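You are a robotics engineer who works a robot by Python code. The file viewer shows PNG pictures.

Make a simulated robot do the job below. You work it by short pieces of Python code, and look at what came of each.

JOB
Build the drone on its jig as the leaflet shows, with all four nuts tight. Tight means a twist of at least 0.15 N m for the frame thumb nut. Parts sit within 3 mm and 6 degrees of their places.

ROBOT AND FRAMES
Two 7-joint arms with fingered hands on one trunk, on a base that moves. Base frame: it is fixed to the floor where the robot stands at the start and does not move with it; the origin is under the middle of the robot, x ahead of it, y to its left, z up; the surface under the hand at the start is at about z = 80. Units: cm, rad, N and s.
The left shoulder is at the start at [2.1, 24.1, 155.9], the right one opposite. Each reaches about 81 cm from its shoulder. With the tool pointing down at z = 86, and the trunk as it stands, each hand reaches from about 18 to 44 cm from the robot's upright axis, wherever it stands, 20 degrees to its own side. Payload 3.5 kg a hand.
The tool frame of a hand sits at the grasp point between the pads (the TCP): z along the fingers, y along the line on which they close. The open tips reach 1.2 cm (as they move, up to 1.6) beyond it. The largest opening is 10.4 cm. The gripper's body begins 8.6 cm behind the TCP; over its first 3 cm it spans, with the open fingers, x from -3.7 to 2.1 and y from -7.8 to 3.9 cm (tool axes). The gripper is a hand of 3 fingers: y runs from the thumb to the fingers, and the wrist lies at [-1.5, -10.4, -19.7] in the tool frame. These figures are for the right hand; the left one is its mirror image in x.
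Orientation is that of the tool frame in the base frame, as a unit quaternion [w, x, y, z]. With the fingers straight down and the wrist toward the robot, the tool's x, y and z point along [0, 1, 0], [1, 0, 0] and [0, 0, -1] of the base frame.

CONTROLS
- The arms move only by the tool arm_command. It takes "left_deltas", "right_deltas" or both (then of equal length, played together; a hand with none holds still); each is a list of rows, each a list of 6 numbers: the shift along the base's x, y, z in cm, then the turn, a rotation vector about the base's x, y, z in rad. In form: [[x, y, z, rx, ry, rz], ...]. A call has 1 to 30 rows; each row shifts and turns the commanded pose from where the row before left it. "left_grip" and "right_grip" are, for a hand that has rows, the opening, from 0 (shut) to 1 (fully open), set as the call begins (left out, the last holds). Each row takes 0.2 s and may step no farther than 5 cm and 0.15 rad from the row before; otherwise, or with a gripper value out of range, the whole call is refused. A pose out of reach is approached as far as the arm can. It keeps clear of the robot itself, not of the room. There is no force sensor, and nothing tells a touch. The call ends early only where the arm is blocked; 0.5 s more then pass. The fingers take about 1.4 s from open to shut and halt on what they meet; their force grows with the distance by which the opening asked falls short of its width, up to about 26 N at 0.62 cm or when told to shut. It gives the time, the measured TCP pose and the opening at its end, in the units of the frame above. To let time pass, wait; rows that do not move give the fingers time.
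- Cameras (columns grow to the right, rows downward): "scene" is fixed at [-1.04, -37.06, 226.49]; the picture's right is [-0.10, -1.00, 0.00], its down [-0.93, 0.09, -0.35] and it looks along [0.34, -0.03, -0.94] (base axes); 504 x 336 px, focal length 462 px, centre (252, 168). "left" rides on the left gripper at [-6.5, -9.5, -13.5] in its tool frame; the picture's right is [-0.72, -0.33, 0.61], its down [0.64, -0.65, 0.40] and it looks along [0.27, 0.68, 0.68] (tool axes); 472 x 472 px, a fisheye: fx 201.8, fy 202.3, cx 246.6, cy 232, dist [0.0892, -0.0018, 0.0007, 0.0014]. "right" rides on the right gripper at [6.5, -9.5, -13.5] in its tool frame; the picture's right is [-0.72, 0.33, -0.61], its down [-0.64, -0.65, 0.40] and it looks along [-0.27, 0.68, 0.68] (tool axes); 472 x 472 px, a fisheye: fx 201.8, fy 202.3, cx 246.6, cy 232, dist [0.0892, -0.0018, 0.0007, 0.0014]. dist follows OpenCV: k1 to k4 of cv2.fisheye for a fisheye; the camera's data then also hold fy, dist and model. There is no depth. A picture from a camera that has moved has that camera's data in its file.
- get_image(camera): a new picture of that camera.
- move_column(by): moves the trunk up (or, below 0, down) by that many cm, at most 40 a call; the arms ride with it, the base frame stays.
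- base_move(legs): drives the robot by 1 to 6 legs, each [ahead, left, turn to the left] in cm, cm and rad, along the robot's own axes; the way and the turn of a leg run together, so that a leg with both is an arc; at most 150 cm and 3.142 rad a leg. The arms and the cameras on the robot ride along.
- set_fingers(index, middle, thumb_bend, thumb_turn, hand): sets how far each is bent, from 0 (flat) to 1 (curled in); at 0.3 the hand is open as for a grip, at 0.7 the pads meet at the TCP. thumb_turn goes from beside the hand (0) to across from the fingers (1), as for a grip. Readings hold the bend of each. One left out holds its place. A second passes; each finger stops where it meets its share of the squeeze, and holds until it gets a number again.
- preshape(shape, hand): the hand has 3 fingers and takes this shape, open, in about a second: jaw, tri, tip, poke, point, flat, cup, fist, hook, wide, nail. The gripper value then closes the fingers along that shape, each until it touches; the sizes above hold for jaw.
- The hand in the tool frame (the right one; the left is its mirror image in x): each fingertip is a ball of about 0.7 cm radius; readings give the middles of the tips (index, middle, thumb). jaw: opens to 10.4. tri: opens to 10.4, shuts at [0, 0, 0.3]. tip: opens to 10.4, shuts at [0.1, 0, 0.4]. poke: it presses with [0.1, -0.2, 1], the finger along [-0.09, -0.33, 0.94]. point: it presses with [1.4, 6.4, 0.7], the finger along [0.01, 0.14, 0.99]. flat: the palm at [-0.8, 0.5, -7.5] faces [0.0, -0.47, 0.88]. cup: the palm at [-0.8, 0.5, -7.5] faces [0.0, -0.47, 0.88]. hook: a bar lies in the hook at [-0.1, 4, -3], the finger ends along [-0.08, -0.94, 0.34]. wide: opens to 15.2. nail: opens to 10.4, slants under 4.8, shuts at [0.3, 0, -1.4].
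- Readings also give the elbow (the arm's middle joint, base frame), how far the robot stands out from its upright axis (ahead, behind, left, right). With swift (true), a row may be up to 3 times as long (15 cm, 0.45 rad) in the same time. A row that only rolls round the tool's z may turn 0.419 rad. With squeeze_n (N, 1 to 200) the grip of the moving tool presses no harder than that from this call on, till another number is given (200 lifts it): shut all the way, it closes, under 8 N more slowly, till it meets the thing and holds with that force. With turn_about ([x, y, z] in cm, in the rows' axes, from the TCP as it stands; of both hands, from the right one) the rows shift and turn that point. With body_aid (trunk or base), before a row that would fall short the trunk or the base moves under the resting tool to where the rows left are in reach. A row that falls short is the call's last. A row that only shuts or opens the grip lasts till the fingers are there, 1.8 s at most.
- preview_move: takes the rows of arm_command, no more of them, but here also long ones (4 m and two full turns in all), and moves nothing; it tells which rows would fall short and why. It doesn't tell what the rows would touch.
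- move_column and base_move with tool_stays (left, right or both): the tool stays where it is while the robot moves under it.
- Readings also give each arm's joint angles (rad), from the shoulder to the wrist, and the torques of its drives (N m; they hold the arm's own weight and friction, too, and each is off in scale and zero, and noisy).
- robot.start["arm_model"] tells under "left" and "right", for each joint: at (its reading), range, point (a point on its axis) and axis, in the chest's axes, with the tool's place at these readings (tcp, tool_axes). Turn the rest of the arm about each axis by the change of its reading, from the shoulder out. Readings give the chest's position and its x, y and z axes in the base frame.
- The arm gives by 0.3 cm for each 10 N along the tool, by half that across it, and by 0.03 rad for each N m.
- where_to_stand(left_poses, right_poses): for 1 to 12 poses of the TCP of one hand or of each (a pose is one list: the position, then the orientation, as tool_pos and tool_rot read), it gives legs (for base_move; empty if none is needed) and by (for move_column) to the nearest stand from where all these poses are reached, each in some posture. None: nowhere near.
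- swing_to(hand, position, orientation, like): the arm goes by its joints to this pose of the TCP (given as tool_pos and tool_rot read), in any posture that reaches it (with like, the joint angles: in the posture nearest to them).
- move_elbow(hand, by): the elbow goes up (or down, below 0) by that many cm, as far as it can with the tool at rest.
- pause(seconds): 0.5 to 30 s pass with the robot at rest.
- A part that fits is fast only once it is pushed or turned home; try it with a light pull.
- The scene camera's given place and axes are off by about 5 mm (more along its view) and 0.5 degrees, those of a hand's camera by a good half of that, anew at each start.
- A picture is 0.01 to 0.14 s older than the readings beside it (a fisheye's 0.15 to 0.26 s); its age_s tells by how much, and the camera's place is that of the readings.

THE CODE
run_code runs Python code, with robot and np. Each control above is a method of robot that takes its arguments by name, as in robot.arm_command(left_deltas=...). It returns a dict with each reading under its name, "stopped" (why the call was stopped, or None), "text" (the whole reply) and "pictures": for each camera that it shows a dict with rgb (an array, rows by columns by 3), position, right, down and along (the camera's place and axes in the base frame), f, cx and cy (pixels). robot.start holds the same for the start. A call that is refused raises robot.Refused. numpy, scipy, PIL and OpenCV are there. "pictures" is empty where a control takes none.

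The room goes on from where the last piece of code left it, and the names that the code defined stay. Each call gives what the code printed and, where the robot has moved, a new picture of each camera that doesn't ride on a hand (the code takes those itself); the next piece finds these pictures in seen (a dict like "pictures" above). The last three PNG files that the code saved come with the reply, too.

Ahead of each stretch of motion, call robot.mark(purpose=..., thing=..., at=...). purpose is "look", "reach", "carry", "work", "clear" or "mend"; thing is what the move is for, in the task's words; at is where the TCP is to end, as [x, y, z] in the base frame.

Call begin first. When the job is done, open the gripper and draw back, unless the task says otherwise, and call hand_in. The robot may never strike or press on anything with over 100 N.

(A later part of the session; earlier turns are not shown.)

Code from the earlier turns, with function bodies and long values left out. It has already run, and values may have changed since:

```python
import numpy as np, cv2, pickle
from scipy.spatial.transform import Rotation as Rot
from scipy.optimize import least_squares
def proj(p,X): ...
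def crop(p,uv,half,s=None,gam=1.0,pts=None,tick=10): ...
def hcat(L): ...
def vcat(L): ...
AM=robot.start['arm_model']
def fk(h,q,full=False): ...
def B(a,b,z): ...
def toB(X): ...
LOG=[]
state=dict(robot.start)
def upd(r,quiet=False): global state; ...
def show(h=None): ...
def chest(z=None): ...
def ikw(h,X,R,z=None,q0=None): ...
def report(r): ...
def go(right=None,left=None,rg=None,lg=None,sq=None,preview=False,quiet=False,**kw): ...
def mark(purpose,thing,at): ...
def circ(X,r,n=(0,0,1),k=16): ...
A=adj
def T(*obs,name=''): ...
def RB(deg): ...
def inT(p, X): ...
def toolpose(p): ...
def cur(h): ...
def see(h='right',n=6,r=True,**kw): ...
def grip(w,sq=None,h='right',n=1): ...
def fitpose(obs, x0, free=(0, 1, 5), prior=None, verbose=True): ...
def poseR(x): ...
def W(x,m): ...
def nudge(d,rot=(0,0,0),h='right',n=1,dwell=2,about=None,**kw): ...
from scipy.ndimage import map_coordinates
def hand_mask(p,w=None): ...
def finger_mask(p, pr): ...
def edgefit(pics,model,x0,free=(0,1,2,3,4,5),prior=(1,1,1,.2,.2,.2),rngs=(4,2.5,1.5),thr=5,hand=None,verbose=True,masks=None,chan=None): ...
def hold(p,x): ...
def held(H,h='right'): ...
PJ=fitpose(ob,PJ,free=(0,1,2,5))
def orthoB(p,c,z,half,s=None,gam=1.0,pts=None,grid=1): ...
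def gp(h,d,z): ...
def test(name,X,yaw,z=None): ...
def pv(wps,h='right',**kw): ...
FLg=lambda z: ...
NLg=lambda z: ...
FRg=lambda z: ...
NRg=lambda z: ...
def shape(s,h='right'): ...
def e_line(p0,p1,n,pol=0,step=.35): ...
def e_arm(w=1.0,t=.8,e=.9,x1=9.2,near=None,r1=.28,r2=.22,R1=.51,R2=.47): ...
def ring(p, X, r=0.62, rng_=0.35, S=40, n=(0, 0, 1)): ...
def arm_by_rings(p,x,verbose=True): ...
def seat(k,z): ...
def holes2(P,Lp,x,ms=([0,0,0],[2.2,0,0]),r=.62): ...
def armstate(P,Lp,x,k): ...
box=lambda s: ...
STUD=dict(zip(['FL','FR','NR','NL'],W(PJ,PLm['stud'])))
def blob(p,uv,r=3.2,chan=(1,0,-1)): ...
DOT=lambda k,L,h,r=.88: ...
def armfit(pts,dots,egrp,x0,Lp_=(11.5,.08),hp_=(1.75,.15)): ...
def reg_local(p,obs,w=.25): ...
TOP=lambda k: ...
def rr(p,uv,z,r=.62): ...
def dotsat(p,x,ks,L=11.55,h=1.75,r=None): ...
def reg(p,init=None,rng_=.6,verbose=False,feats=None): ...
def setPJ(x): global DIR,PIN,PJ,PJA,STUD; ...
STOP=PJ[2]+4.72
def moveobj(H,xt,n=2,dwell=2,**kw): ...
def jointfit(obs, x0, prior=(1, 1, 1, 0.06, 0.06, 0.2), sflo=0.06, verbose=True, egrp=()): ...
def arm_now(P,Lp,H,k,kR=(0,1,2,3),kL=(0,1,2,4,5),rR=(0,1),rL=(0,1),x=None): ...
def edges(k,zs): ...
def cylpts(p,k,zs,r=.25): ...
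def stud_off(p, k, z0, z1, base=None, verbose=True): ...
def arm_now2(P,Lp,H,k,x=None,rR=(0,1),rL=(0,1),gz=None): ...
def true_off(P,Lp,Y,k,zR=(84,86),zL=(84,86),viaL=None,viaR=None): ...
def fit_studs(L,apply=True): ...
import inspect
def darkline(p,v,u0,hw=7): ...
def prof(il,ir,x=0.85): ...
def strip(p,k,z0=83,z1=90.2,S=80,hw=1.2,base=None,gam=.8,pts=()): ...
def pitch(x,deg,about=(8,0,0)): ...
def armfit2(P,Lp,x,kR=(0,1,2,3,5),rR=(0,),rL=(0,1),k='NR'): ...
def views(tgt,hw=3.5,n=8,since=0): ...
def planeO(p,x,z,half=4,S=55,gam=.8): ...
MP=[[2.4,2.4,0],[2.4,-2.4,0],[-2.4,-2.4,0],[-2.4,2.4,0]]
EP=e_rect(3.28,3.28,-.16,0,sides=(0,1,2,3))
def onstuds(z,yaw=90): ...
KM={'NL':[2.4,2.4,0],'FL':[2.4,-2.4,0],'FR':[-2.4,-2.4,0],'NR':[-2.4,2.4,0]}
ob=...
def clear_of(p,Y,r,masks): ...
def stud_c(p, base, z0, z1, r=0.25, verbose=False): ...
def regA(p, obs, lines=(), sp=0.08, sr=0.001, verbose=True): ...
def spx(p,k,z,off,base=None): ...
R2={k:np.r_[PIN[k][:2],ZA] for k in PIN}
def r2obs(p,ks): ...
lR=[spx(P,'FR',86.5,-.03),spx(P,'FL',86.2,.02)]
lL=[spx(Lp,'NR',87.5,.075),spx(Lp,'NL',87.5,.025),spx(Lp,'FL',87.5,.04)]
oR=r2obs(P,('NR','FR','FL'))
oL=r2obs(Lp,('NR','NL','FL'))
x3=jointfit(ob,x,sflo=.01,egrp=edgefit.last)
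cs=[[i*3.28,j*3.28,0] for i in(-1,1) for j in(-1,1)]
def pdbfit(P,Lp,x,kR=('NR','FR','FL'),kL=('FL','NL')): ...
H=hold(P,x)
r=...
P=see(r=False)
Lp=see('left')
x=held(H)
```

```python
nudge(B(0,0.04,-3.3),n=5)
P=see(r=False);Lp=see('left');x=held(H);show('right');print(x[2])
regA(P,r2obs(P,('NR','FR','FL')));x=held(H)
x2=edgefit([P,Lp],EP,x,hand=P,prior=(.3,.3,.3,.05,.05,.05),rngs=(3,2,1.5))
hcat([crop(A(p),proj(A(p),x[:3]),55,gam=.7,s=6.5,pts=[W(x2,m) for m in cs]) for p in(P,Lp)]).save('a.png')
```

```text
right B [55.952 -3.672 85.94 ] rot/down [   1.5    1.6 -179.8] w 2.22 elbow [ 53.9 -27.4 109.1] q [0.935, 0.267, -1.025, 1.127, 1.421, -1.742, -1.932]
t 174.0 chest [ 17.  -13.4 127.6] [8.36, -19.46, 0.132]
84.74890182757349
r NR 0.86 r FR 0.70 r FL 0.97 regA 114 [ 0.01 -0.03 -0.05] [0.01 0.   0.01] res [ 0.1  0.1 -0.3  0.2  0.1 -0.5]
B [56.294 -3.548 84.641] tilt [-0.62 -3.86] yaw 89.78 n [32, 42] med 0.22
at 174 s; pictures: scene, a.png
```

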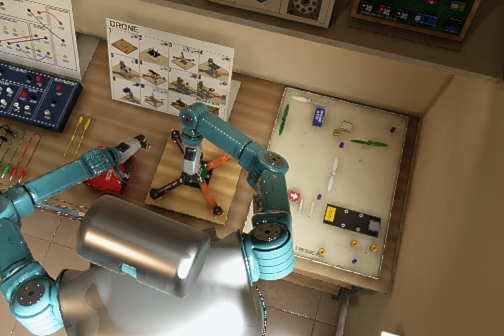

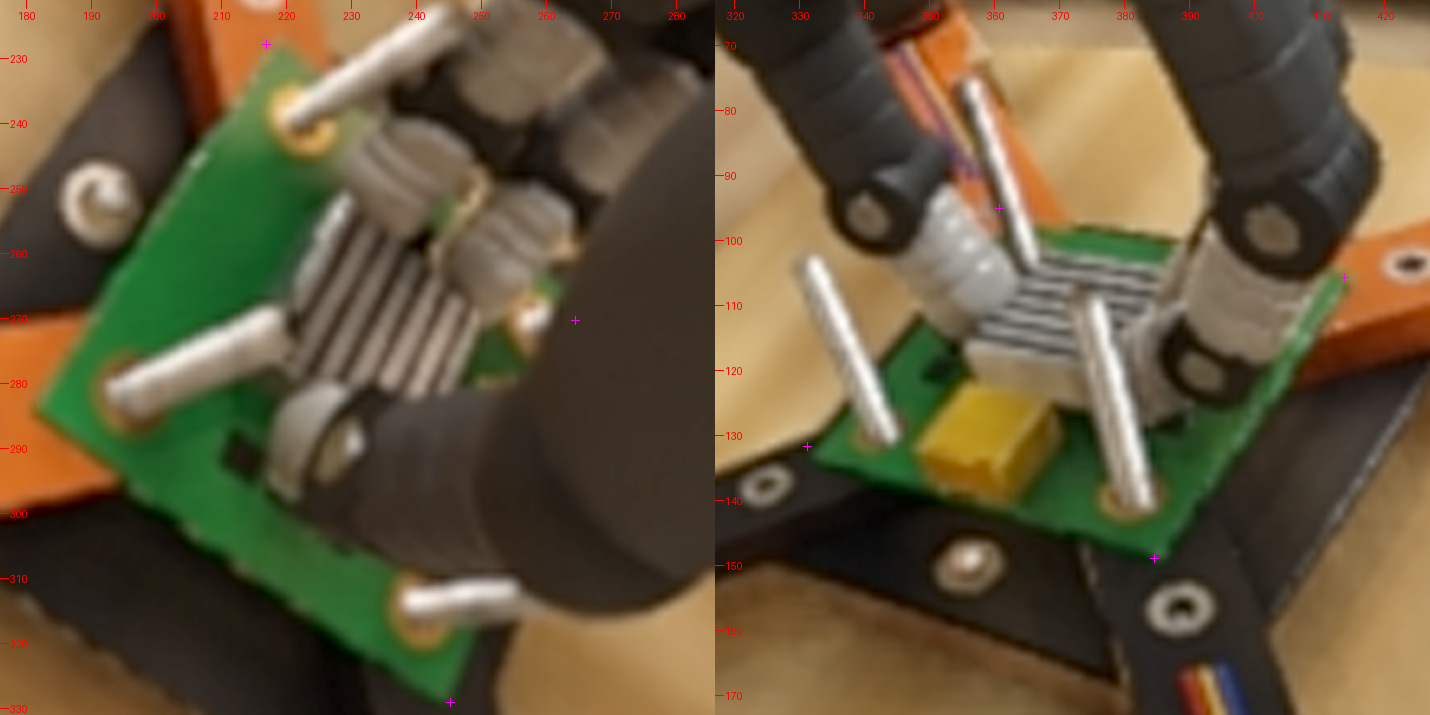

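```python
SP={'S1':(59.3,-44),'S2':(42.5,-59.3),'S3':(78.8,-47),'S4':(88.7,-63)}
rows=[]
for k,c in SP.items():
    print(k);I=views(B(*c,81.4),hw=1,n=5)
    rows.append(hcat([crop(A(LOG[i]),proj(A(LOG[i]),B(*c,81.4)),20,s=6.5,gam=.7,pts=[B(*c,80.4),B(*c,82.4)]) for i in I[:5]]))
vcat(rows).save('a.png')
```

```text
S1
(np.float64(16.9), 73, 'r', [54.0, -35.0, 95.0])
(np.float64(16.9), 76, 'r', [54.0, -35.0, 94.0])
(np.float64(17.2), 18, 'r', [57.0, -38.0, 97.0])
(np.float64(17.2), 19, 'r', [57.0, -38.0, 97.0])
(np.float64(17.4), 75, 'r', [54.0, -35.0, 95.0])
S2
(np.float64(36.1), 52, 'r', [74.0, -47.0, 95.0])
(np.float64(37.2), 51, 'r', [73.0, -47.0, 98.0])
(np.float64(37.3), 53, 'r', [74.0, -47.0, 98.0])
(np.float64(53.6), 2, 'r', [37.0, -28.0, 124.0])
S3
(np.float64(13.6), 92, 'r', [82.0, -44.0, 94.0])
(np.float64(14.1), 52, 'r', [74.0, -47.0, 95.0])
(np.float64(14.8), 91, 'r', [82.0, -44.0, 96.0])
(np.float64(14.9), 93, 'r', [82.0, -44.0, 96.0])
(np.float64(16.9), 53, 'r', [74.0, -47.0, 98.0])
S4
(np.float64(24.0), 92, 'r', [82.0, -44.0, 94.0])
(np.float64(24.6), 91, 'r', [82.0, -44.0, 96.0])
(np.float64(24.6), 93, 'r', [82.0, -44.0, 96.0])
(np.float64(25.7), 52, 'r', [74.0, -47.0, 95.0])
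(np.float64(27.3), 53, 'r', [74.0, -47.0, 98.0])
at 174 s; pictures: a.png
```

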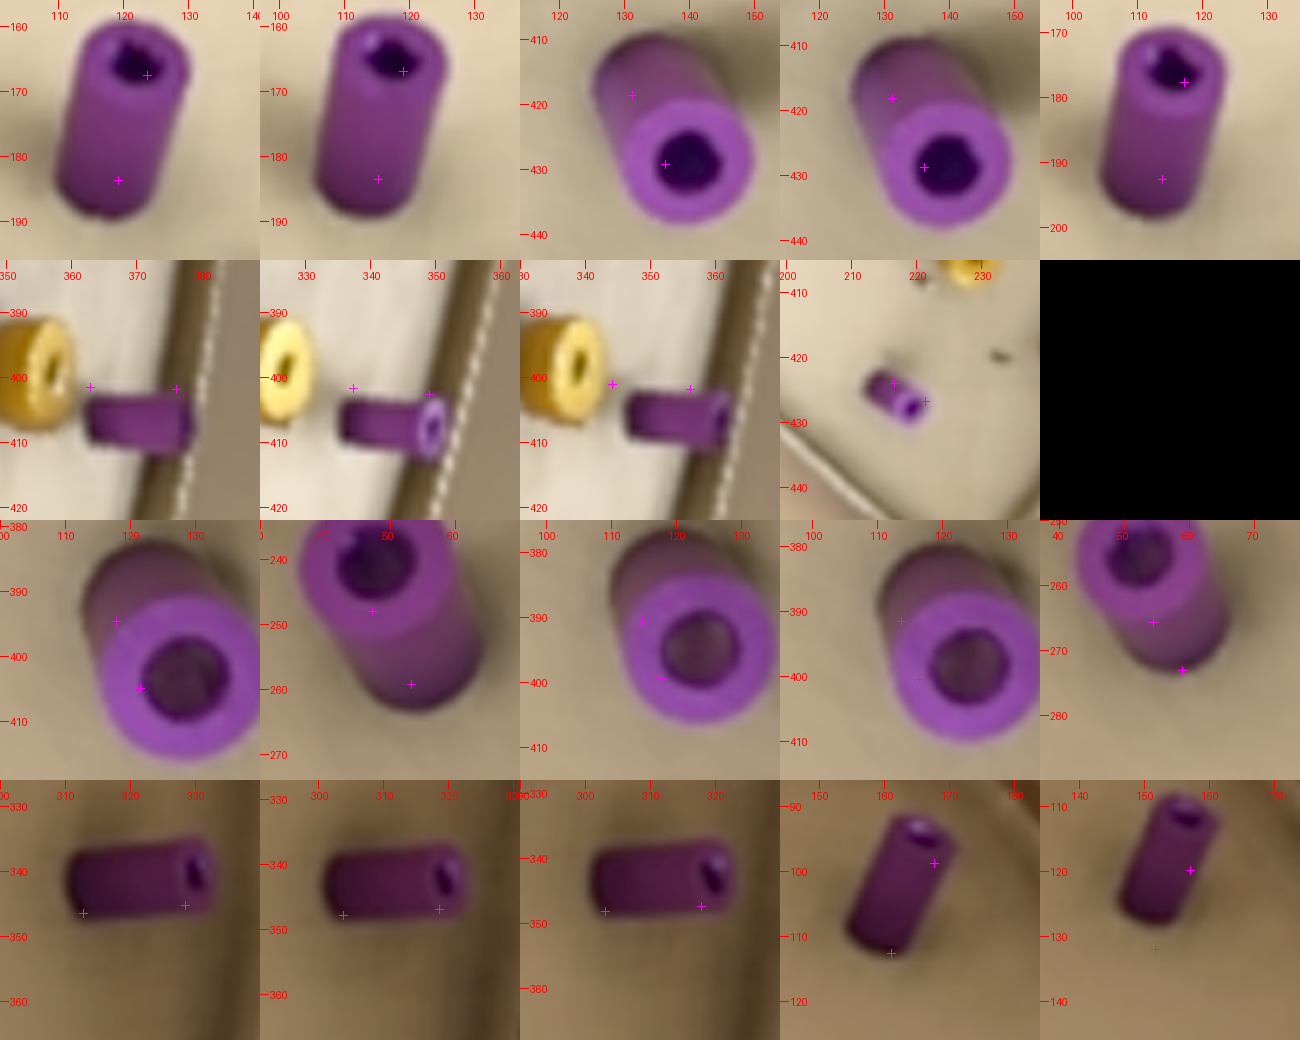

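```python
def cyl_pts(r,h,n=72):
    t=np.arange(n)*2*np.pi/n;c=np.c_[r*np.cos(t),r*np.sin(t)];return np.r_[np.c_[c,np.zeros(n)],np.c_[c,np.full(n,-h)]]
def purple(im):
    s=im.sum(-1)+30;return 300*((im[...,0]+im[...,2])/2-im[...,1])/s
def yellow(im):
    s=im.sum(-1)+30;return 300*((im[...,0]+im[...,1])/2-im[...,2])/s
def cylfit(pics,x0,r,h,free=(0,1),sizes=(),hand=None,col=purple,rngs=(5,2.5,1.5),thr=4,pts=(),prior=(1,1,1,.1,.1,1),verbose=True,masks=None,lum=True):
    # x: middle of the top face and tilt; outline found where the part's colour ends
    v0=np.r_[x0,r,h];v=v0.copy();fr=list(free)+[6+s for s in sizes];AA=[A(p) for p in pics];MM=[]
    for k,p in enumerate(pics):
        m=hand_mask(p) if hand is None or p['cam']=='right' else hand_mask(p)
        if hand is not None:m=m|finger_mask(p,hand)
        if masks and masks[k] is not None:m=m|masks[k]
        MM.append(m)
    th=np.arange(48)*2*np.pi/48
    for rg in rngs:
        G=[]
        for a,m in zip(AA,MM):
            uv=proj(a,W(v[:6],cyl_pts(v[6],v[7])));hull=cv2.convexHull(uv.astype(np.float32))[:,0].astype(float);c=hull.mean(0)
            seg=np.roll(hull,-1,0)-hull;L=np.linalg.norm(seg,axis=1);cs_=np.r_[0,np.cumsum(L)];U=[];N=[]
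            for t in np.arange(0,cs_[-1],1.2):
                i=min(np.searchsorted(cs_,t,'right')-1,len(L)-1);q=hull[i]+seg[i]*(t-cs_[i])/L[i];n=np.array([seg[i,1],-seg[i,0]])/L[i];n*=np.sign(n@(q-c))
                s=np.arange(-rg-1,rg+1.01,.25);Q=q+s[:,None]*n;qi=np.clip(Q.round().astype(int),0,471)
                if m[qi[:,1],qi[:,0]].any():continue
                V=np.stack([map_coordinates(a['rgb'][...,k],[Q[:,1],Q[:,0]],order=3,mode='nearest') for k in range(3)],-1);f=col(V)
                g=f[:-4]-f[4:];j=g.argmax()
                if not(0<j<len(g)-1 and g[j]>thr):continue
                if lum:
                    g=np.linalg.norm(V[:-4]-V[4:],axis=1);lo=max(1,j-3);j=lo+g[lo:min(len(g)-1,j+5)].argmax()
                den=g[j-1]-2*g[j]+g[j+1];d=s[2+j]+(np.clip(.125*(g[j-1]-g[j+1])/den,-.2,.2) if den<0 else 0);U.append(q+d*n);N.append(n)
            if U:G.append((a,np.array(U),np.array(N)))
        def get(w):y=v0.copy();y[fr]=w;return y
        def res(w):
            y=get(w);Pw=W(y[:6],cyl_pts(y[6],y[7]));o=[(proj(a,Pw)@N.T).max(0)-(U*N).sum(1) for a,U,N in G]
            o+=[2*(proj(A(p),W(y[:6],m))-u) for p,m,u in pts]
            return np.concatenate(o+[((y-v0)/np.r_[prior,1,1]*.3)[fr]])
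        sl=least_squares(res,v[fr],loss='cauchy',f_scale=.3*max(1,rg/2));v=get(sl.x)
    cylfit.last=G
    if verbose:print('B',toB(v[:3]),'lean',np.degrees(toB(poseR(v)[:,2])[:2]).round(1),'r %.3f h %.2f'%tuple(v[6:]),'n',[len(g[1]) for g in G],'med %.2f'%np.median(abs(res(sl.x))))
    return v[:6]
up=lambda X:np.r_[X,0,0,0]
X1=T((LOG[73],(122,165.5)),(LOG[18],(139.7,429)));X3=T((LOG[92],(128.2,403.3)),(LOG[52],(48.2,240.3)));X4=T((LOG[92],(330,341.3)),(LOG[52],(166,94.5)));X2=T((LOG[51],(349.5,407.5)),(LOG[2],(219,427.7)))
x1=cylfit([LOG[i] for i in(73,76,18,19)],up(X1),.58,2.1,free=(0,1,2),sizes=(0,1))
x3_=cylfit([LOG[i] for i in(92,52,53,90)],up(X3),.58,2.1,free=(0,1,2),sizes=(0,1))
x4=cylfit([LOG[i] for i in(92,52,53,38)],up(X4),.58,2.1,free=(0,1,2),sizes=(0,1))
x2_=cylfit([LOG[i] for i in(51,52,2)],up(X2),.58,2.1,free=(0,1,2),sizes=(0,1))
orthoB(LOG[92],toB(X3)[:2],X3[2],1.5,s=150,grid=.25).save('a.png')
```

```text
[ 59.481 -43.969  82.498] [[-0.2, -0.0], [-0.2, 0.2]]
 [ 79.061 -47.227  82.609] [[0.4, 0.1], [-0.2, 0.3]]
 [ 89.057 -62.817  82.692] [[0.4, -0.0], [-0.2, 0.3]]
 [ 42.001 -58.803  82.454] [[0.4, -0.4], [-0.3, -0.3]]
B [ 59.499 -43.981  82.473] lean [0. 0.] r 0.634 h 2.22 n [71, 72, 70, 70] med 0.12
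B [ 79.062 -47.218  82.662] lean [0. 0.] r 0.635 h 2.22 n [81, 82, 37, 44] med 0.15
B [ 89.203 -62.958  82.587] lean [0. 0.] r 0.616 h 2.20 n [53, 47, 26, 23] med 0.15
B [ 42.024 -58.687  82.568] lean [0. 0.] r 0.617 h 2.16 n [37, 40, 24] med 0.18
at 174 s; pictures: a.png
```

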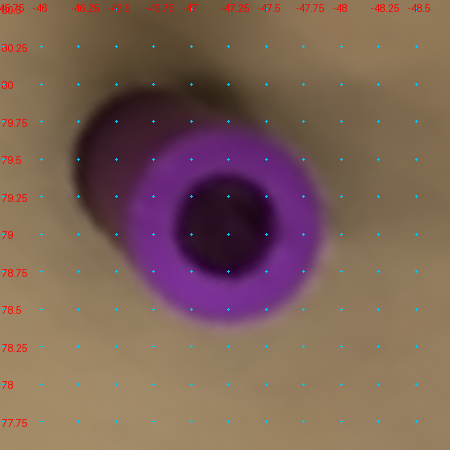

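```python
SR,SH=.635,2.2
SPX={'S1':x1,'S2':x2_,'S3':x3_,'S4':x4}
X0,R0_=cur('right')
mark('clear','green power board',X0+[0,0,5.5])
r=upd(robot.arm_command(right_deltas=[[0.]*6]*2+[[0,0,1.5,0,0,0],[0,0,2.,0,0,0]],right_grip=3.5/10.4));report(r)
Rg=RB(55);G=x1[:3]-Rg@[0,.16,.32]
mark('reach','first purple spacer',G)
go(right=[(X0+[0,0,6.5],R0_),(B(58,-25,93),RB(120)),(G+[0,0,6],Rg),(G+[0,0,2.0],Rg)],v=4,w=.14,blend=2.5,rg=2.5/10.4)
P=see();Lp=see('left')
xs=cylfit([P],x1,SR,SH,hand=P,free=(0,1,2),prior=(1,1,.1,1,1,1));print(inT(P,xs[:3]),P['tips'],P['dn'])
hcat([crop(A(P),(235,275),55,gam=.8,s=6.5,pts=list(cylfit.last[0][1])),crop(A(Lp),proj(A(Lp),PJ[:3]+[0,0,2]),55,gam=.7,s=6.5)]).save('a.png')
```

```text
right B [ 59.473 -43.903  84.9  ] rot/down [ 0.5 -0.2 54.7] w 2.65 elbow [ 41.1 -61.9 127.4] q [1.307, 1.77, -2.206, 1.864, 2.882, -0.147, -1.794]
t 180.5 chest [ 17.  -13.6 127.9] [8.36, -19.46, 0.132]
B [ 59.545 -43.891  82.401] lean [0. 0.] r 0.635 h 2.20 n [38] med 0.08
[0.03  0.096 2.444] [[ 0.84  2.05  0.36]
 [-0.96  1.96  0.41]
 [-0.01 -2.    0.35]] [-0.053 -0.068 -0.018  0.002 -0.001 -0.002]
at 181 s; pictures: scene, a.png
```

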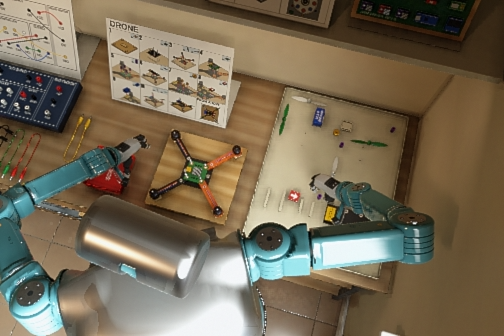

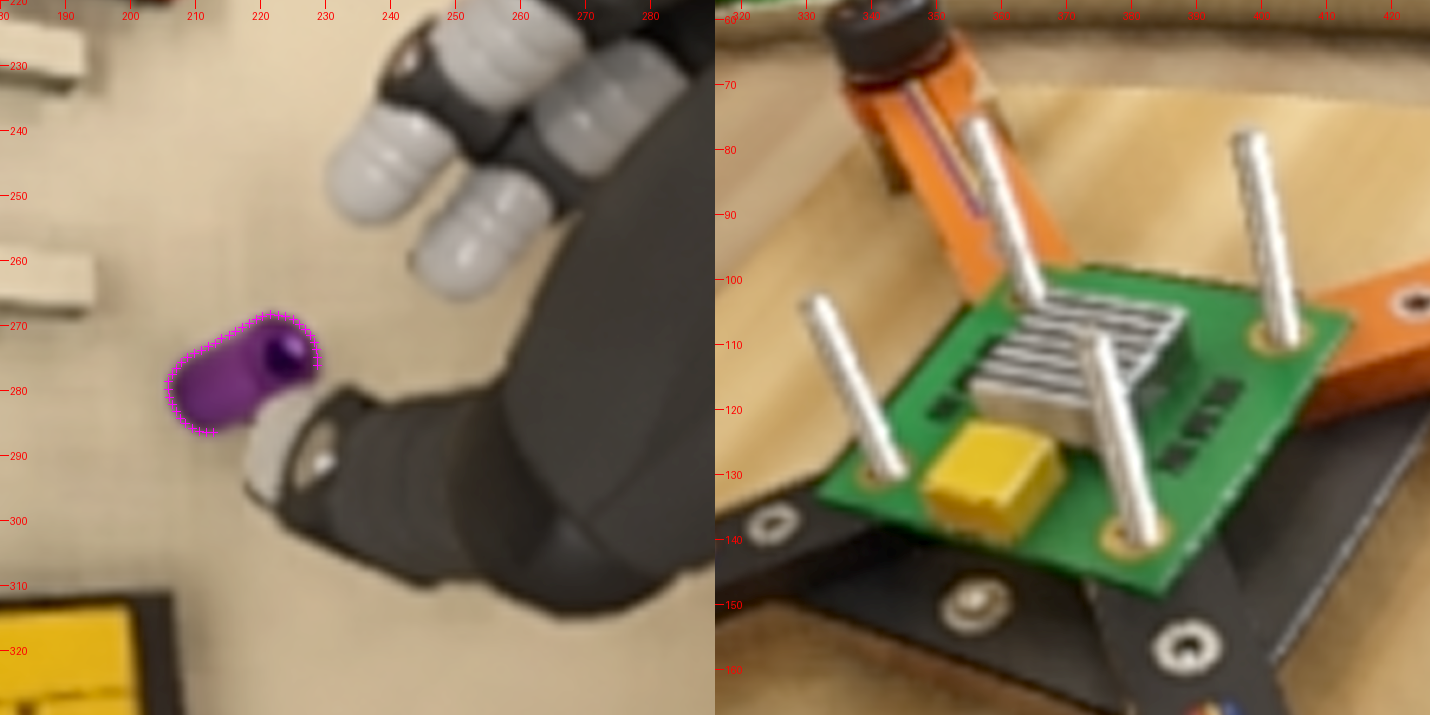

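```python
X,R=toolpose(P)
nudge(R@[0.03,-0.06,0]+[0,0,-2.72],n=3);show('right')
P=see()
xs=cylfit([P],xs,SR,SH,hand=P,free=(0,1,2),prior=(1,1,.05,1,1,1));print(inT(P,xs[:3]),P['tips'],P['dn'])
crop(A(P),(235,270),40,gam=.8,s=9,pts=list(cylfit.last[0][1])+[xs[:3]]).save('a.png')
def spacer_on(k,ztop):return np.r_[STUD[k][:2],ztop,0,0,0]
pv([(cur('right')[0]+[0,0,9],RB(55)),(B(56,-20,93),RB(55)),(TOP('FL')+[0,0,2.5],RB(55)),(TOP('FL')+[0,0,-2],RB(55))])
```

```text
right B [ 59.45  -44.094  82.33 ] rot/down [-0.1  0.1 54.8] w 2.65 elbow [ 41.7 -61.9 125.3] q [1.669, 1.744, -2.581, 1.801, 2.88, -0.133, -1.831]
t 181.6 chest [ 17.  -13.6 127.9] [8.36, -19.46, 0.132]
B [ 59.551 -43.903  82.417] lean [0. 0.] r 0.635 h 2.20 n [29] med 0.07
[-0.009  0.193 -0.108] [[ 0.84  2.05  0.36]
 [-0.96  1.96  0.41]
 [-0.01 -2.    0.35]] [-0.002  0.023  0.051  0.002 -0.002 -0.   ]
right hand would fall short: row 3, 4 (row 3: joint 2, 5 at its end (1 is at the shoulder); short by 17.0 cm and 0.0 rad; another posture of the arm reaches the last pose; with body_aid the robot looks for a place from which the rows are in reach)
at 182 s; pictures: scene, a.png
```

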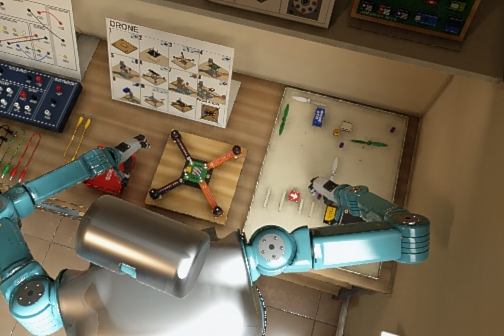

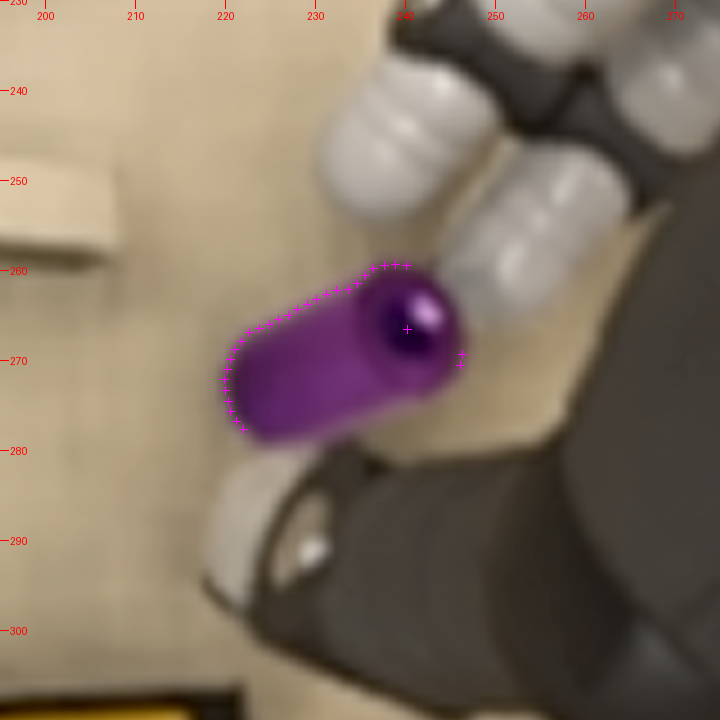

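```python
def selfmotion(q,sgn,h='right',n=400,step=.03):
    lo,hi=np.array(AM[h]['range']).T;q=np.array(q,float);p0,R0=fk(h,q);c,C=chest();prev=None;out=[]
    for i in range(n):
        p,Rt,Pj,Aj=fk(h,q,True);J=np.r_[np.cross(Aj,p-Pj).T/30,Aj.T];v=np.linalg.svd(J)[2][-1]
        v=v*(np.sign(v@prev) if prev is not None else sgn);prev=v
        e=np.r_[(p0-p)/30,Rot.from_matrix(R0@Rt.T).as_rotvec()];q=q+step*v+np.linalg.pinv(J,1e-3)@e
        out.append((q.round(2),toB(c+C@Pj[3]).round(0),bool((q<lo-.03).any() or (q>hi+.03).any())))
    return out
for s in(1,-1):
    o=selfmotion(state['right_joint angles'],s,n=200)
    print(s);[print(*x) for x in o[::14]]
```

```text
1
[ 1.68  1.75 -2.59  1.8   2.86 -0.13 -1.81] [ 41. -62. 125.] False
[ 1.78  1.78 -2.65  1.8   2.56 -0.15 -1.54] [ 40. -62. 125.] True
[ 1.88  1.83 -2.71  1.8   2.26 -0.19 -1.28] [ 39. -62. 124.] True
[ 2.01  1.92 -2.75  1.8   1.97 -0.28 -1.05] [ 37. -63. 122.] True
[ 2.18  2.08 -2.74  1.8   1.7  -0.46 -0.92] [ 34. -62. 119.] True
[ 2.34  2.29 -2.68  1.8   1.51 -0.71 -0.9 ] [ 30. -61. 114.] True
[ 2.51  2.5  -2.58  1.8   1.35 -0.97 -0.95] [ 28. -57. 109.] False
[ 2.67  2.7  -2.45  1.8   1.2  -1.22 -1.04] [ 27. -53. 104.] True
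[ 2.85  2.87 -2.3   1.8   1.04 -1.45 -1.15] [ 27. -47. 101.] True
[ 3.04  3.01 -2.14  1.8   0.86 -1.65 -1.3 ] [ 30. -41.  98.] True
[ 3.23  3.12 -1.96  1.8   0.66 -1.82 -1.47] [ 33. -36.  98.] True
[ 3.43  3.18 -1.78  1.8   0.44 -1.93 -1.67] [ 37. -32.  98.] True
[ 3.62  3.2  -1.6   1.8   0.21 -2.   -1.88] [ 41. -29. 100.] True
[ 3.81  3.19 -1.43  1.8  -0.04 -2.02 -2.1 ] [ 45. -27. 102.] True
[ 4.    3.15 -1.25  1.8  -0.28 -1.99 -2.33] [ 49. -26. 105.] True
-1
[ 1.66  1.74 -2.58  1.8   2.9  -0.13 -1.85] [ 41. -62. 125.] True
[ 1.54  1.72 -2.49  1.8   3.19 -0.13 -2.12] [ 42. -62. 126.] True
[ 1.39  1.69 -2.36  1.8   3.46 -0.13 -2.37] [ 43. -61. 126.] True
[ 1.18  1.67 -2.18  1.8   3.69 -0.15 -2.58] [ 43. -61. 127.] True
[ 0.92  1.66 -1.95  1.8   3.87 -0.17 -2.73] [ 44. -61. 127.] True
[ 0.64  1.65 -1.69  1.8   3.99 -0.19 -2.84] [ 45. -60. 127.] True
[ 0.35  1.65 -1.41  1.8   4.09 -0.21 -2.92] [ 45. -60. 127.] True
[ 0.05  1.66 -1.14  1.8   4.18 -0.23 -2.99] [ 46. -60. 128.] True
[-0.25  1.68 -0.88  1.8   4.28 -0.26 -3.06] [ 46. -59. 128.] True
[-0.55  1.72 -0.63  1.8   4.4  -0.32 -3.14] [ 48. -59. 129.] True
[-0.84  1.82 -0.44  1.8   4.56 -0.44 -3.22] [ 50. -57. 129.] True
[-1.08  2.   -0.39  1.8   4.74 -0.65 -3.25] [ 54. -53. 130.] True
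[-1.26  2.22 -0.44  1.8   4.89 -0.91 -3.21] [ 57. -48. 129.] True
[-1.43  2.44 -0.53  1.8   5.05 -1.16 -3.13] [ 59. -42. 127.] True
[-1.59  2.64 -0.65  1.8   5.2  -1.4  -3.02] [ 60. -36. 123.] True
at 182 s; pictures: none, as the robot has not moved
```

```python
X0=cur('right')[0]
for ys in((55,75,75),(70,100,90),(80,120,100)):
    print(ys);pv([(X0+[0,0,9],RB(ys[0])),(B(58,-25,93),RB(ys[1])),(TOP('FL')+[0,0,3],RB(ys[2])),(TOP('FL')+[0,0,-2],RB(ys[2]))])
def jpath(q0,q1,h='right'):
    c,C=chest()
    for t in np.linspace(0,1,9):
        q=np.array(q0)*(1-t)+np.array(q1)*t;p,R,Pj,_=fk(h,q,True);Rw=C@R;cam=c+C@p+Rw@[6.5,-9.5,-13.5]
        print('%.2f'%t,'tcp',toB(c+C@p).round(0),'tilt %.0f'%np.degrees(np.arccos(-Rw[2,2])),'elbow',toB(c+C@Pj[3]).round(0),'wrist',toB(c+C@Pj[5]).round(0),'cam',toB(cam).round(0))
qa,e,el=ikw('right',X0+[0,0,14],RB(55));print(qa,e)
qb,e,el=ikw('right',TOP('FL')+[0,0,8],RB(55),q0=[.3,.3,-.5,1.8,.3,-1.2,0]);print(qb,e)
jpath(qa,qb)
```

```text
(55, 75, 75)
every row is in reach
(70, 100, 90)
every row is in reach
(80, 120, 100)
every row is in reach
[ 0.848  2.042 -1.552  2.116  2.397 -0.275 -1.163] 0.005228644984831996
[ 0.457  0.233 -0.512  2.047  0.323 -1.596  0.211] 0.0023396047327394896
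code157:8: RuntimeWarning: invalid value encountered in arccos
  print('%.2f'%t,'tcp',toB(c+C@p).round(0),'tilt %.0f'%np.degrees(np.arccos(-Rw[2,2])),'elbow',toB(c+C@Pj[3]).round(0),'wrist',toB(c+C@Pj[5]).round(0),'cam',toB(cam).round(0))
0.00 tcp [ 59. -44.  96.] tilt nan elbow [ 37. -62. 136.] wrist [ 55. -53. 116.] cam [ 49. -48. 110.]
0.12 tcp [ 58. -36.  94.] tilt 6 elbow [ 42. -61. 131.] wrist [ 58. -47. 114.] cam [ 50. -43. 108.]
0.25 tcp [ 56. -30.  92.] tilt 9 elbow [ 46. -59. 127.] wrist [ 59. -40. 112.] cam [ 51. -38. 107.]
0.38 tcp [ 55. -24.  90.] tilt 8 elbow [ 49. -56. 121.] wrist [ 60. -33. 110.] cam [ 51. -33. 105.]
0.50 tcp [ 55. -18.  90.] tilt 7 elbow [ 51. -52. 116.] wrist [ 59. -26. 110.] cam [ 50. -27. 105.]
0.62 tcp [ 55. -12.  90.] tilt 6 elbow [ 51. -48. 111.] wrist [ 57. -21. 111.] cam [ 50. -21. 105.]
0.75 tcp [56. -7. 92.] tilt 6 elbow [ 50. -43. 107.] wrist [ 56. -16. 113.] cam [ 49. -15. 106.]
0.88 tcp [58. -3. 94.] tilt 5 elbow [ 48. -38. 103.] wrist [ 55. -13. 114.] cam [ 48. -10. 107.]
1.00 tcp [59. -1. 96.] tilt nan elbow [ 45. -32. 101.] wrist [ 54. -11. 116.] cam [ 48.  -5. 110.]
at 182 s; pictures: scene
```

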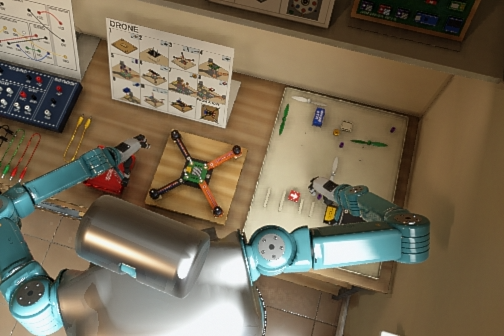

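```python
nudge([0,0,-.18],dwell=0);grip(0,4,n=5)
mark('carry','first purple spacer onto the front-left stud',TOP('FL')+[0,0,-1.8])
nudge([0,0,1.6],n=2);show('right')
P=see(r=False);X,R=toolpose(P)
x=up(X+R@[0,0,-.28])
crop(A(P),(235,270),40,gam=.8,s=9,pts=[x[:3]]).save('a.png');print(P['tips'])
X0=cur('right')[0]
pv([(X0+[0,0,8],RB(55)),(B(58,-25,93),RB(75)),(TOP('FL')+[0,0,3],RB(58)),(TOP('FL')+[0,0,-2],RB(58))])
```

```text
!! right hand out of reach, approached as far as the arm can: row 1 (row 1: joint 3, 5 at its end (1 is at the shoulder); short by 0.3 cm and 0.0 rad)
width 0.48 [[0.94, 0.91, 0.35], [-0.91, 0.62, 0.41], [-0.02, -1.3, 0.37]] [0.69, 0.7, 0.67, 1.0] t 183.9
right B [ 59.346 -44.155  83.87 ] rot/down [-0.1 -0.1 54.7] w 0.51 elbow [ 40.8 -61.8 126.4] q [1.463, 1.766, -2.36, 1.845, 2.805, -0.136, -1.742]
t 185.0 chest [ 17.  -13.6 127.9] [8.36, -19.46, 0.132]
[[ 0.94  0.91  0.35]
 [-0.91  0.62  0.41]
 [-0.02 -1.3   0.37]]
every row is in reach
at 185 s; pictures: scene, a.png
```

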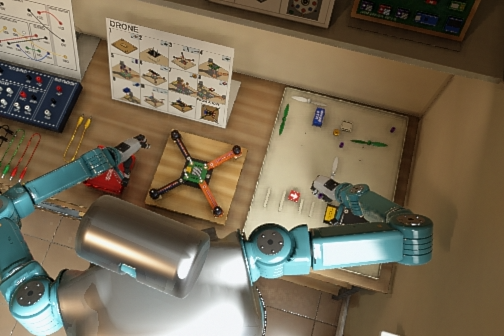

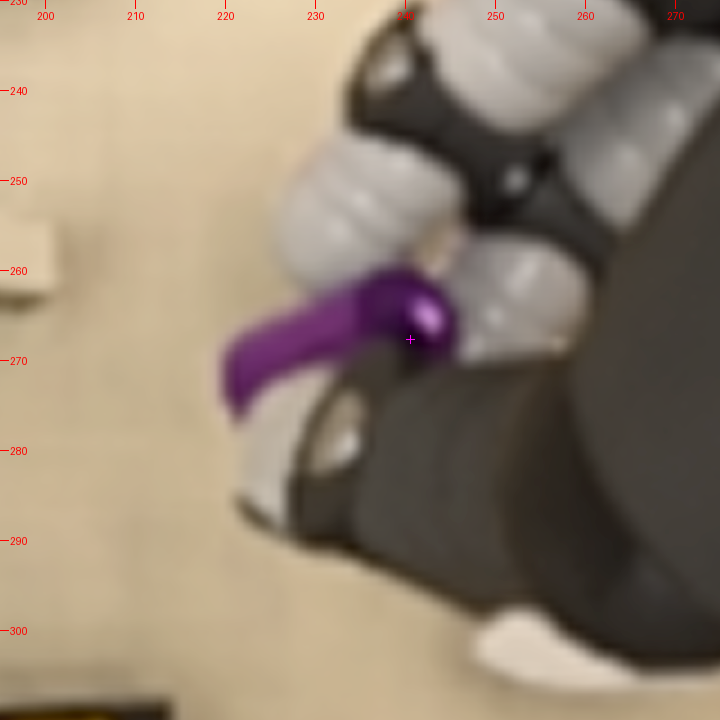

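```python
x=cylfit([P],up(X+R@[0,.1,-.15]),SR,SH,free=(0,1,2),prior=(.3,.3,.1,1,1,1),masks=[cv2.fillPoly(np.zeros((472,472),np.uint8),[np.array([(222,277),(226,270),(237,265),(247,268),(260,270),(260,300),(220,300)])],1)])
H=hold(P,x);print(H[0])
Rg=RB(58);Xg=np.r_[STUD['FL'][:2],STOP+SH+.6]-Rg@H[0]
go(right=[(X0+[0,0,8],RB(55)),(B(58,-25,93.5),RB(75)),(Xg+[0,0,2.3],Rg),(Xg,Rg)],v=4,w=.13)
P=see(r=False);Lp=see('left');x=held(H)
hcat([crop(A(P),(215,270),60,gam=.7,s=6,pts=list(R2.values())+[TOP(k) for k in STUD]),crop(A(Lp),proj(A(Lp),TOP('FL')),45,gam=.7,s=8,pts=[x[:3],W(x,[0,0,-SH]),TOP('FL')])]).save('a.png')
```

```text
B [ 59.366 -44.051  84.03 ] lean [0. 0.] r 0.635 h 2.20 n [32] med 0.21
[ 0.08   0.087 -0.248]
right B [58.48 -1.16 90.86] rot/down [ 0.3  0.2 58.1] w 0.45 elbow [ 50.8 -38.1 105.5] q [0.646, 0.552, -0.923, 1.957, 0.49, -1.248, 0.522]
t 188.6 chest [ 17.  -13.4 127.6] [8.36, -19.46, 0.132]
at 189 s; pictures: scene, a.png
```

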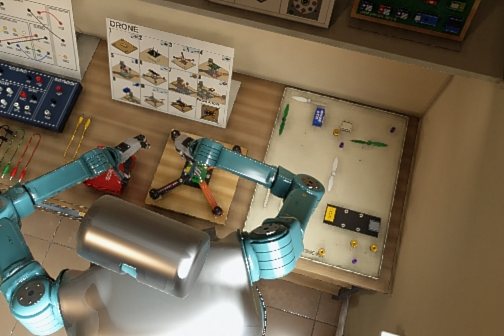

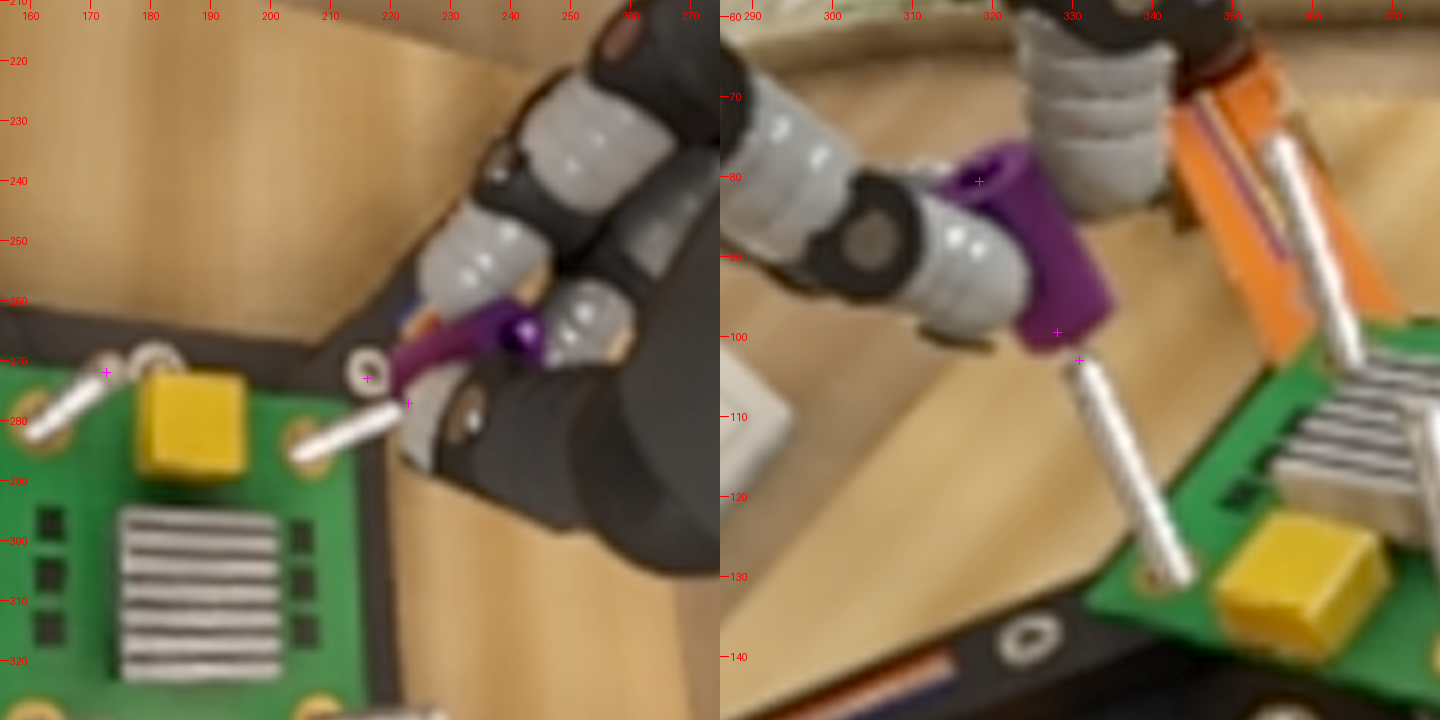

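```python
def autoR2(p,hand,ks=None,thr=.8):
    m=hand_mask(p)|finger_mask(p,hand);o=[]
    for k in ks or R2:
        if not clear_of(p,R2[k],.6,m):continue
        u=ring(p,R2[k],.58)
        if ring.score>thr:o.append((R2[k],u));print(p['cam'][0],k,'%.2f'%ring.score,end=' ')
    return o
R2['NR']=R2['NR']+B(-.08,.02,0);R2['FL']=R2['FL']+B(.02,.04,0)
regA(P,autoR2(P,P))
THM=cv2.fillPoly(np.zeros((472,472),np.uint8),[np.array([(220,277),(225,269),(237,264),(247,267),(260,270),(260,300),(220,300)])],1)
def spfit(P,Lp,x,k,free=(0,1,2,3,4)):
    a=A(Lp);X,R=toolpose(P);mL=np.zeros((472,472),np.uint8)
    for t in P['tips']:
        Y=X+R@t;d=Y-a['position']
        if np.linalg.norm(d)<np.linalg.norm(x[:3]-a['position'])+.3:
            for s in np.linspace(0,1.5,6):
                Z=Y+R@[0,np.sign(t[1])*s*.7,-s*.7];cv2.fillPoly(mL,[proj(a,np.array(circ(Z,.72,d/np.linalg.norm(d),12))).round().astype(np.int32)],1)
    x=cylfit([P,Lp],x,SR,SH,free=free,prior=(.3,.3,.3,.1,.1,1),masks=[THM,mL],rngs=(3,2,1.2))
    print('top',toB(x[:3]-TOP(k)).round(2),'bottom',toB(W(x,[0,0,-SH])-TOP(k)).round(2));return x
x=spfit(P,Lp,held(H),'FL')
hcat([strip(P,'FL',84,92),strip(P,'NL',84,92),strip(Lp,'FL',84,92),crop(A(P),(232,270),20,gam=.7,s=12,pts=list(cylfit.last[0][1])),crop(A(Lp),proj(A(Lp),x[:3]-[0,0,1]),20,gam=.7,s=12,pts=list(cylfit.last[1][1]))]).save('a.png')
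```

```text
r FR 0.83 r NR 0.94 r NL 0.80 regA 120 [-0.03 -0.05 -0.04] [-0.01 -0.   -0.01] res [ 0.2 -0.1 -0.6 -0.1  0.1  0.4]
B [58.419 -0.965 91.098] lean [-2.9  4.7] r 0.635 h 2.20 n [14, 44] med 0.16
top [-0.14  0.13  2.82] bottom [-0.03 -0.05  0.63]
at 189 s; pictures: a.png
```

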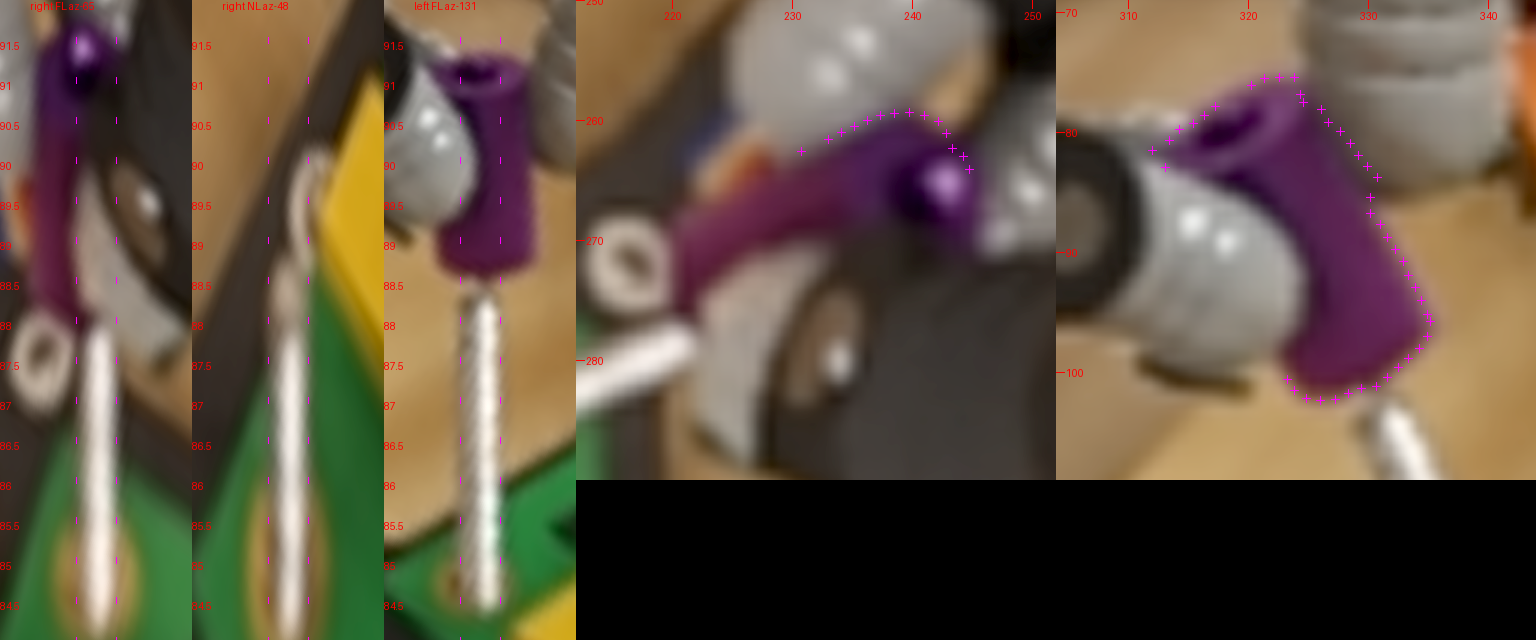

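```python
src=inspect.getsource(cylfit).replace("if m[qi[:,1],qi[:,0]].any():continue","if m[qi[s>-1.6,1],qi[s>-1.6,0]].any():continue");exec(src);CYLSRC=src
x=spfit(P,Lp,held(H),'FL');H=hold(P,x)
nudge(B(.21,-.11,-.35))
P=see(r=False);Lp=see('left');regA(P,autoR2(P,P));x=spfit(P,Lp,held(H),'FL')
hcat([strip(P,'FL',84,92),strip(Lp,'FL',84,92),crop(A(P),(232,270),20,gam=.7,s=12,pts=list(cylfit.last[0][1]))]).save('a.png')
```

```text
B [58.432 -1.016 91.171] lean [ 2.3 -1.8] r 0.635 h 2.20 n [30, 44] med 0.20
top [-0.13  0.08  2.89] bottom [-0.22  0.15  0.69]
r FR 0.91 r NR 0.91 r NL 0.88 regA 122 [-0.01  0.07  0.03] [-0.   -0.01 -0.01] res [ 0.4 -0.1 -0.5 -0.1  0.1  0.2]
B [58.689 -1.148 90.819] lean [ 2.  -1.6] r 0.635 h 2.20 n [27, 45] med 0.21
top [ 0.13 -0.05  2.54] bottom [0.05 0.01 0.34]
at 190 s; pictures: scene, a.png
```

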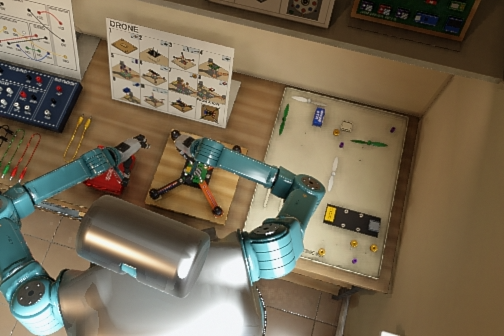

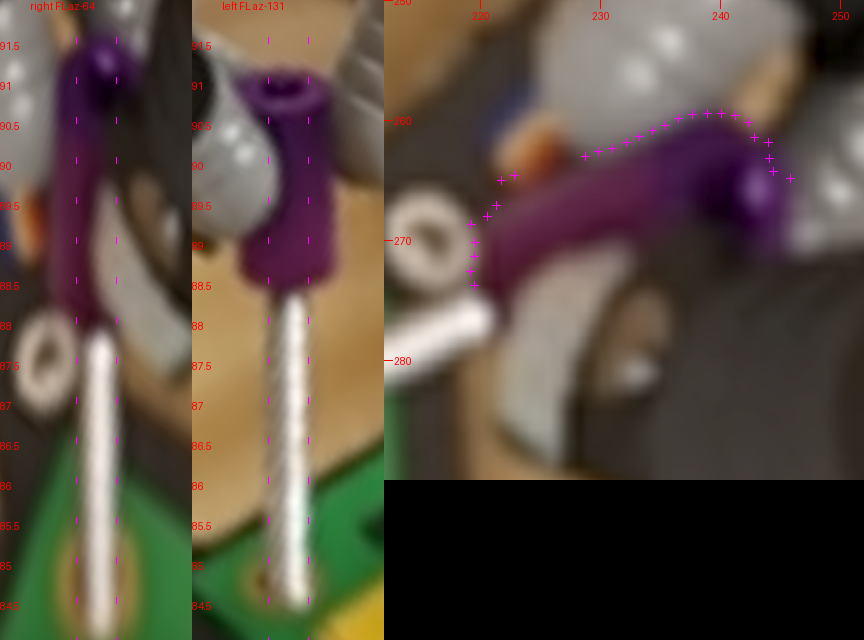

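```python
H=hold(P,x)
nudge(B(-.03,.0,-1.1),n=3)
P=see(r=False);Lp=see('left');regA(P,autoR2(P,P));x=spfit(P,Lp,held(H),'FL');print('in tool',inT(P,x[:3]),H[0])
ok=abs(inT(P,x[:3])[2]-H[0][2])<.2 and np.linalg.norm(x[3:5])<.1
if ok:
    nudge(B(-.03,.02,86.85-x[2]),n=4)
    P=see(r=False);Lp=see('left');regA(P,autoR2(P,P));x=spfit(P,Lp,held(H),'FL');print('in tool',inT(P,x[:3]))
hcat([crop(A(P),(225,270),45,gam=.7,s=7),crop(A(Lp),proj(A(Lp),x[:3]),45,gam=.7,s=7)]).save('a.png')
```

```text
r FR 0.81 r NR 0.90 r NL 0.88 regA 124 [ 0.02  0.03 -0.06] [-0.   -0.01 -0.01] res [ 0.2 -0.1 -0.5 -0.2  0.2  0.5]
B [58.644 -1.106 89.792] lean [ 1.  -0.5] r 0.635 h 2.20 n [28, 43] med 0.12
top [ 0.08 -0.01  1.51] bottom [ 0.04  0.01 -0.69]
in tool [ 0.1    0.061 -0.297] [ 0.097  0.001 -0.405]
r NR 0.90 r NL 0.91 regA 126 [ 0.02  0.1  -0.06] [ 0.   -0.01 -0.03] res [-0.3 -0.1  0.4  0.1]
B [58.679 -1.098 86.837] lean [ 4.3 -0.7] r 0.635 h 2.20 n [27, 35] med 0.23
top [ 0.12 -0.   -1.44] bottom [-0.05  0.02 -3.64]
in tool [ 0.07   0.061 -0.412]
at 192 s; pictures: scene, a.png
```

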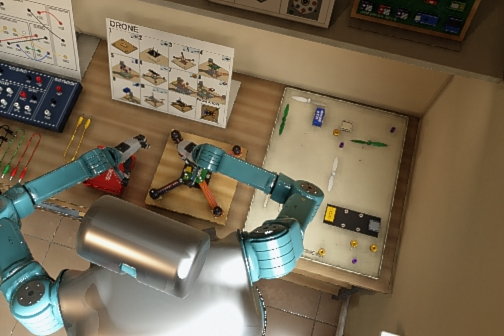

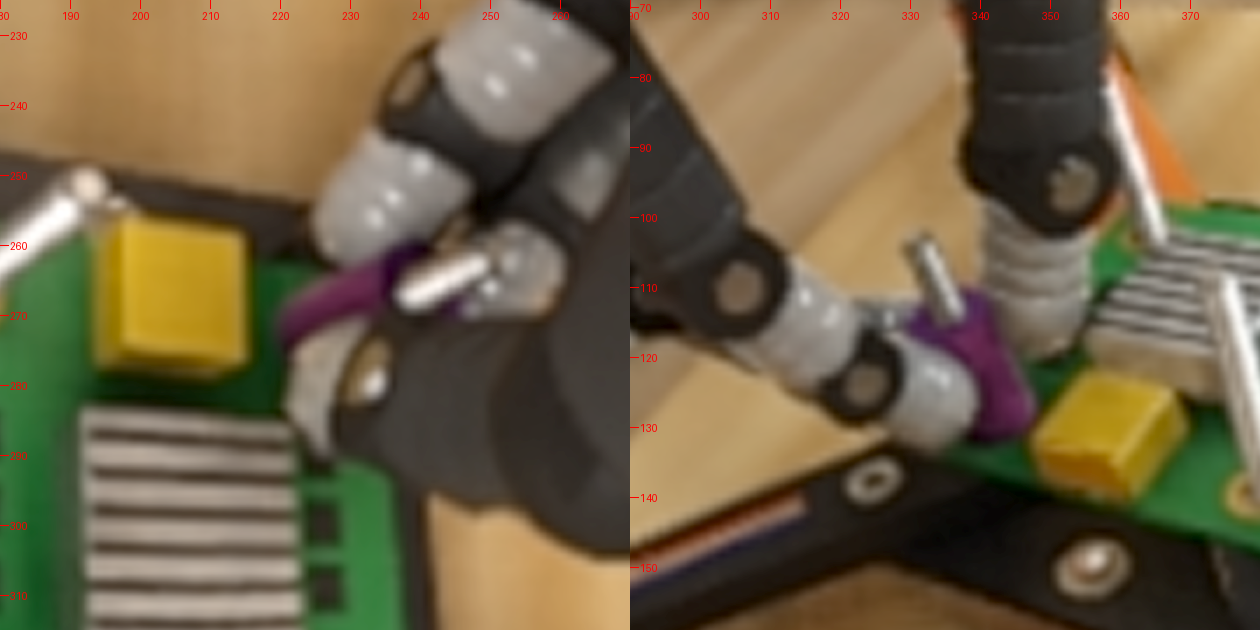

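```python
X0=cur('right')[0]
for k,y in(('S2',0),('S2',15),('S3',20),('S4',-10)):
    G=SPX[k][:3];print(k,y)
    pv([(X0+[0,0,6],RB(58)),(.6*X0+.4*G+[0,0,8],RB(y+12)),(G+[0,0,6],RB(y)),(G+[0,0,-.3],RB(y)),(G+[0,0,9],RB(y)),(.6*X0+.4*G+[0,0,9],RB(y+15)),(TOP('FR')+[0,0,4],RB(58)),(TOP('FR')+[0,0,-2],RB(58))])
    test(k,G,y)
```

```text
S2 0
right hand would fall short: row 2, 3, 4, 5, 6, 7 (row 2: joint 4 at its end (1 is at the shoulder); short by 6.9 cm and 0.244 rad; another posture of the arm reaches the last pose; with body_aid the robot looks for a place from which the rows are in reach)
S2 0 err 0.0 [ 0.   1.7 -1.9  2.   2.   1.1 -0.1] [ 44. -61. 127.]
S2 15
right hand would fall short: row 2, 3, 4, 5, 6, 7 (row 2: joint 4 at its end (1 is at the shoulder); short by 6.6 cm and 0.14 rad; another posture of the arm reaches the last pose; with body_aid the robot looks for a place from which the rows are in reach)
S2 15 err 0.0 [-0.6 -0.1  1.3  1.9  1.2 -1.2 -1.1] [ 13. -43. 104.]
S3 20
every row is in reach
S3 20 err 0.0 [ 0.3  1.3 -0.8  1.3  1.5 -0.3 -0. ] [ 47. -57. 119.]
S4 -10
right hand would fall short: row 3, 4, 5 (row 3: the arm is stretched; short by 1.5 cm and 0.0 rad; another posture of the arm reaches the last pose; with body_aid the robot looks for a place from which the rows are in reach)
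S4 -10 err 4.5 [ 0.7  1.  -0.5  0.4  1.4 -0.5 -0.2] [ 52. -50. 114.]
at 192 s; pictures: scene
```

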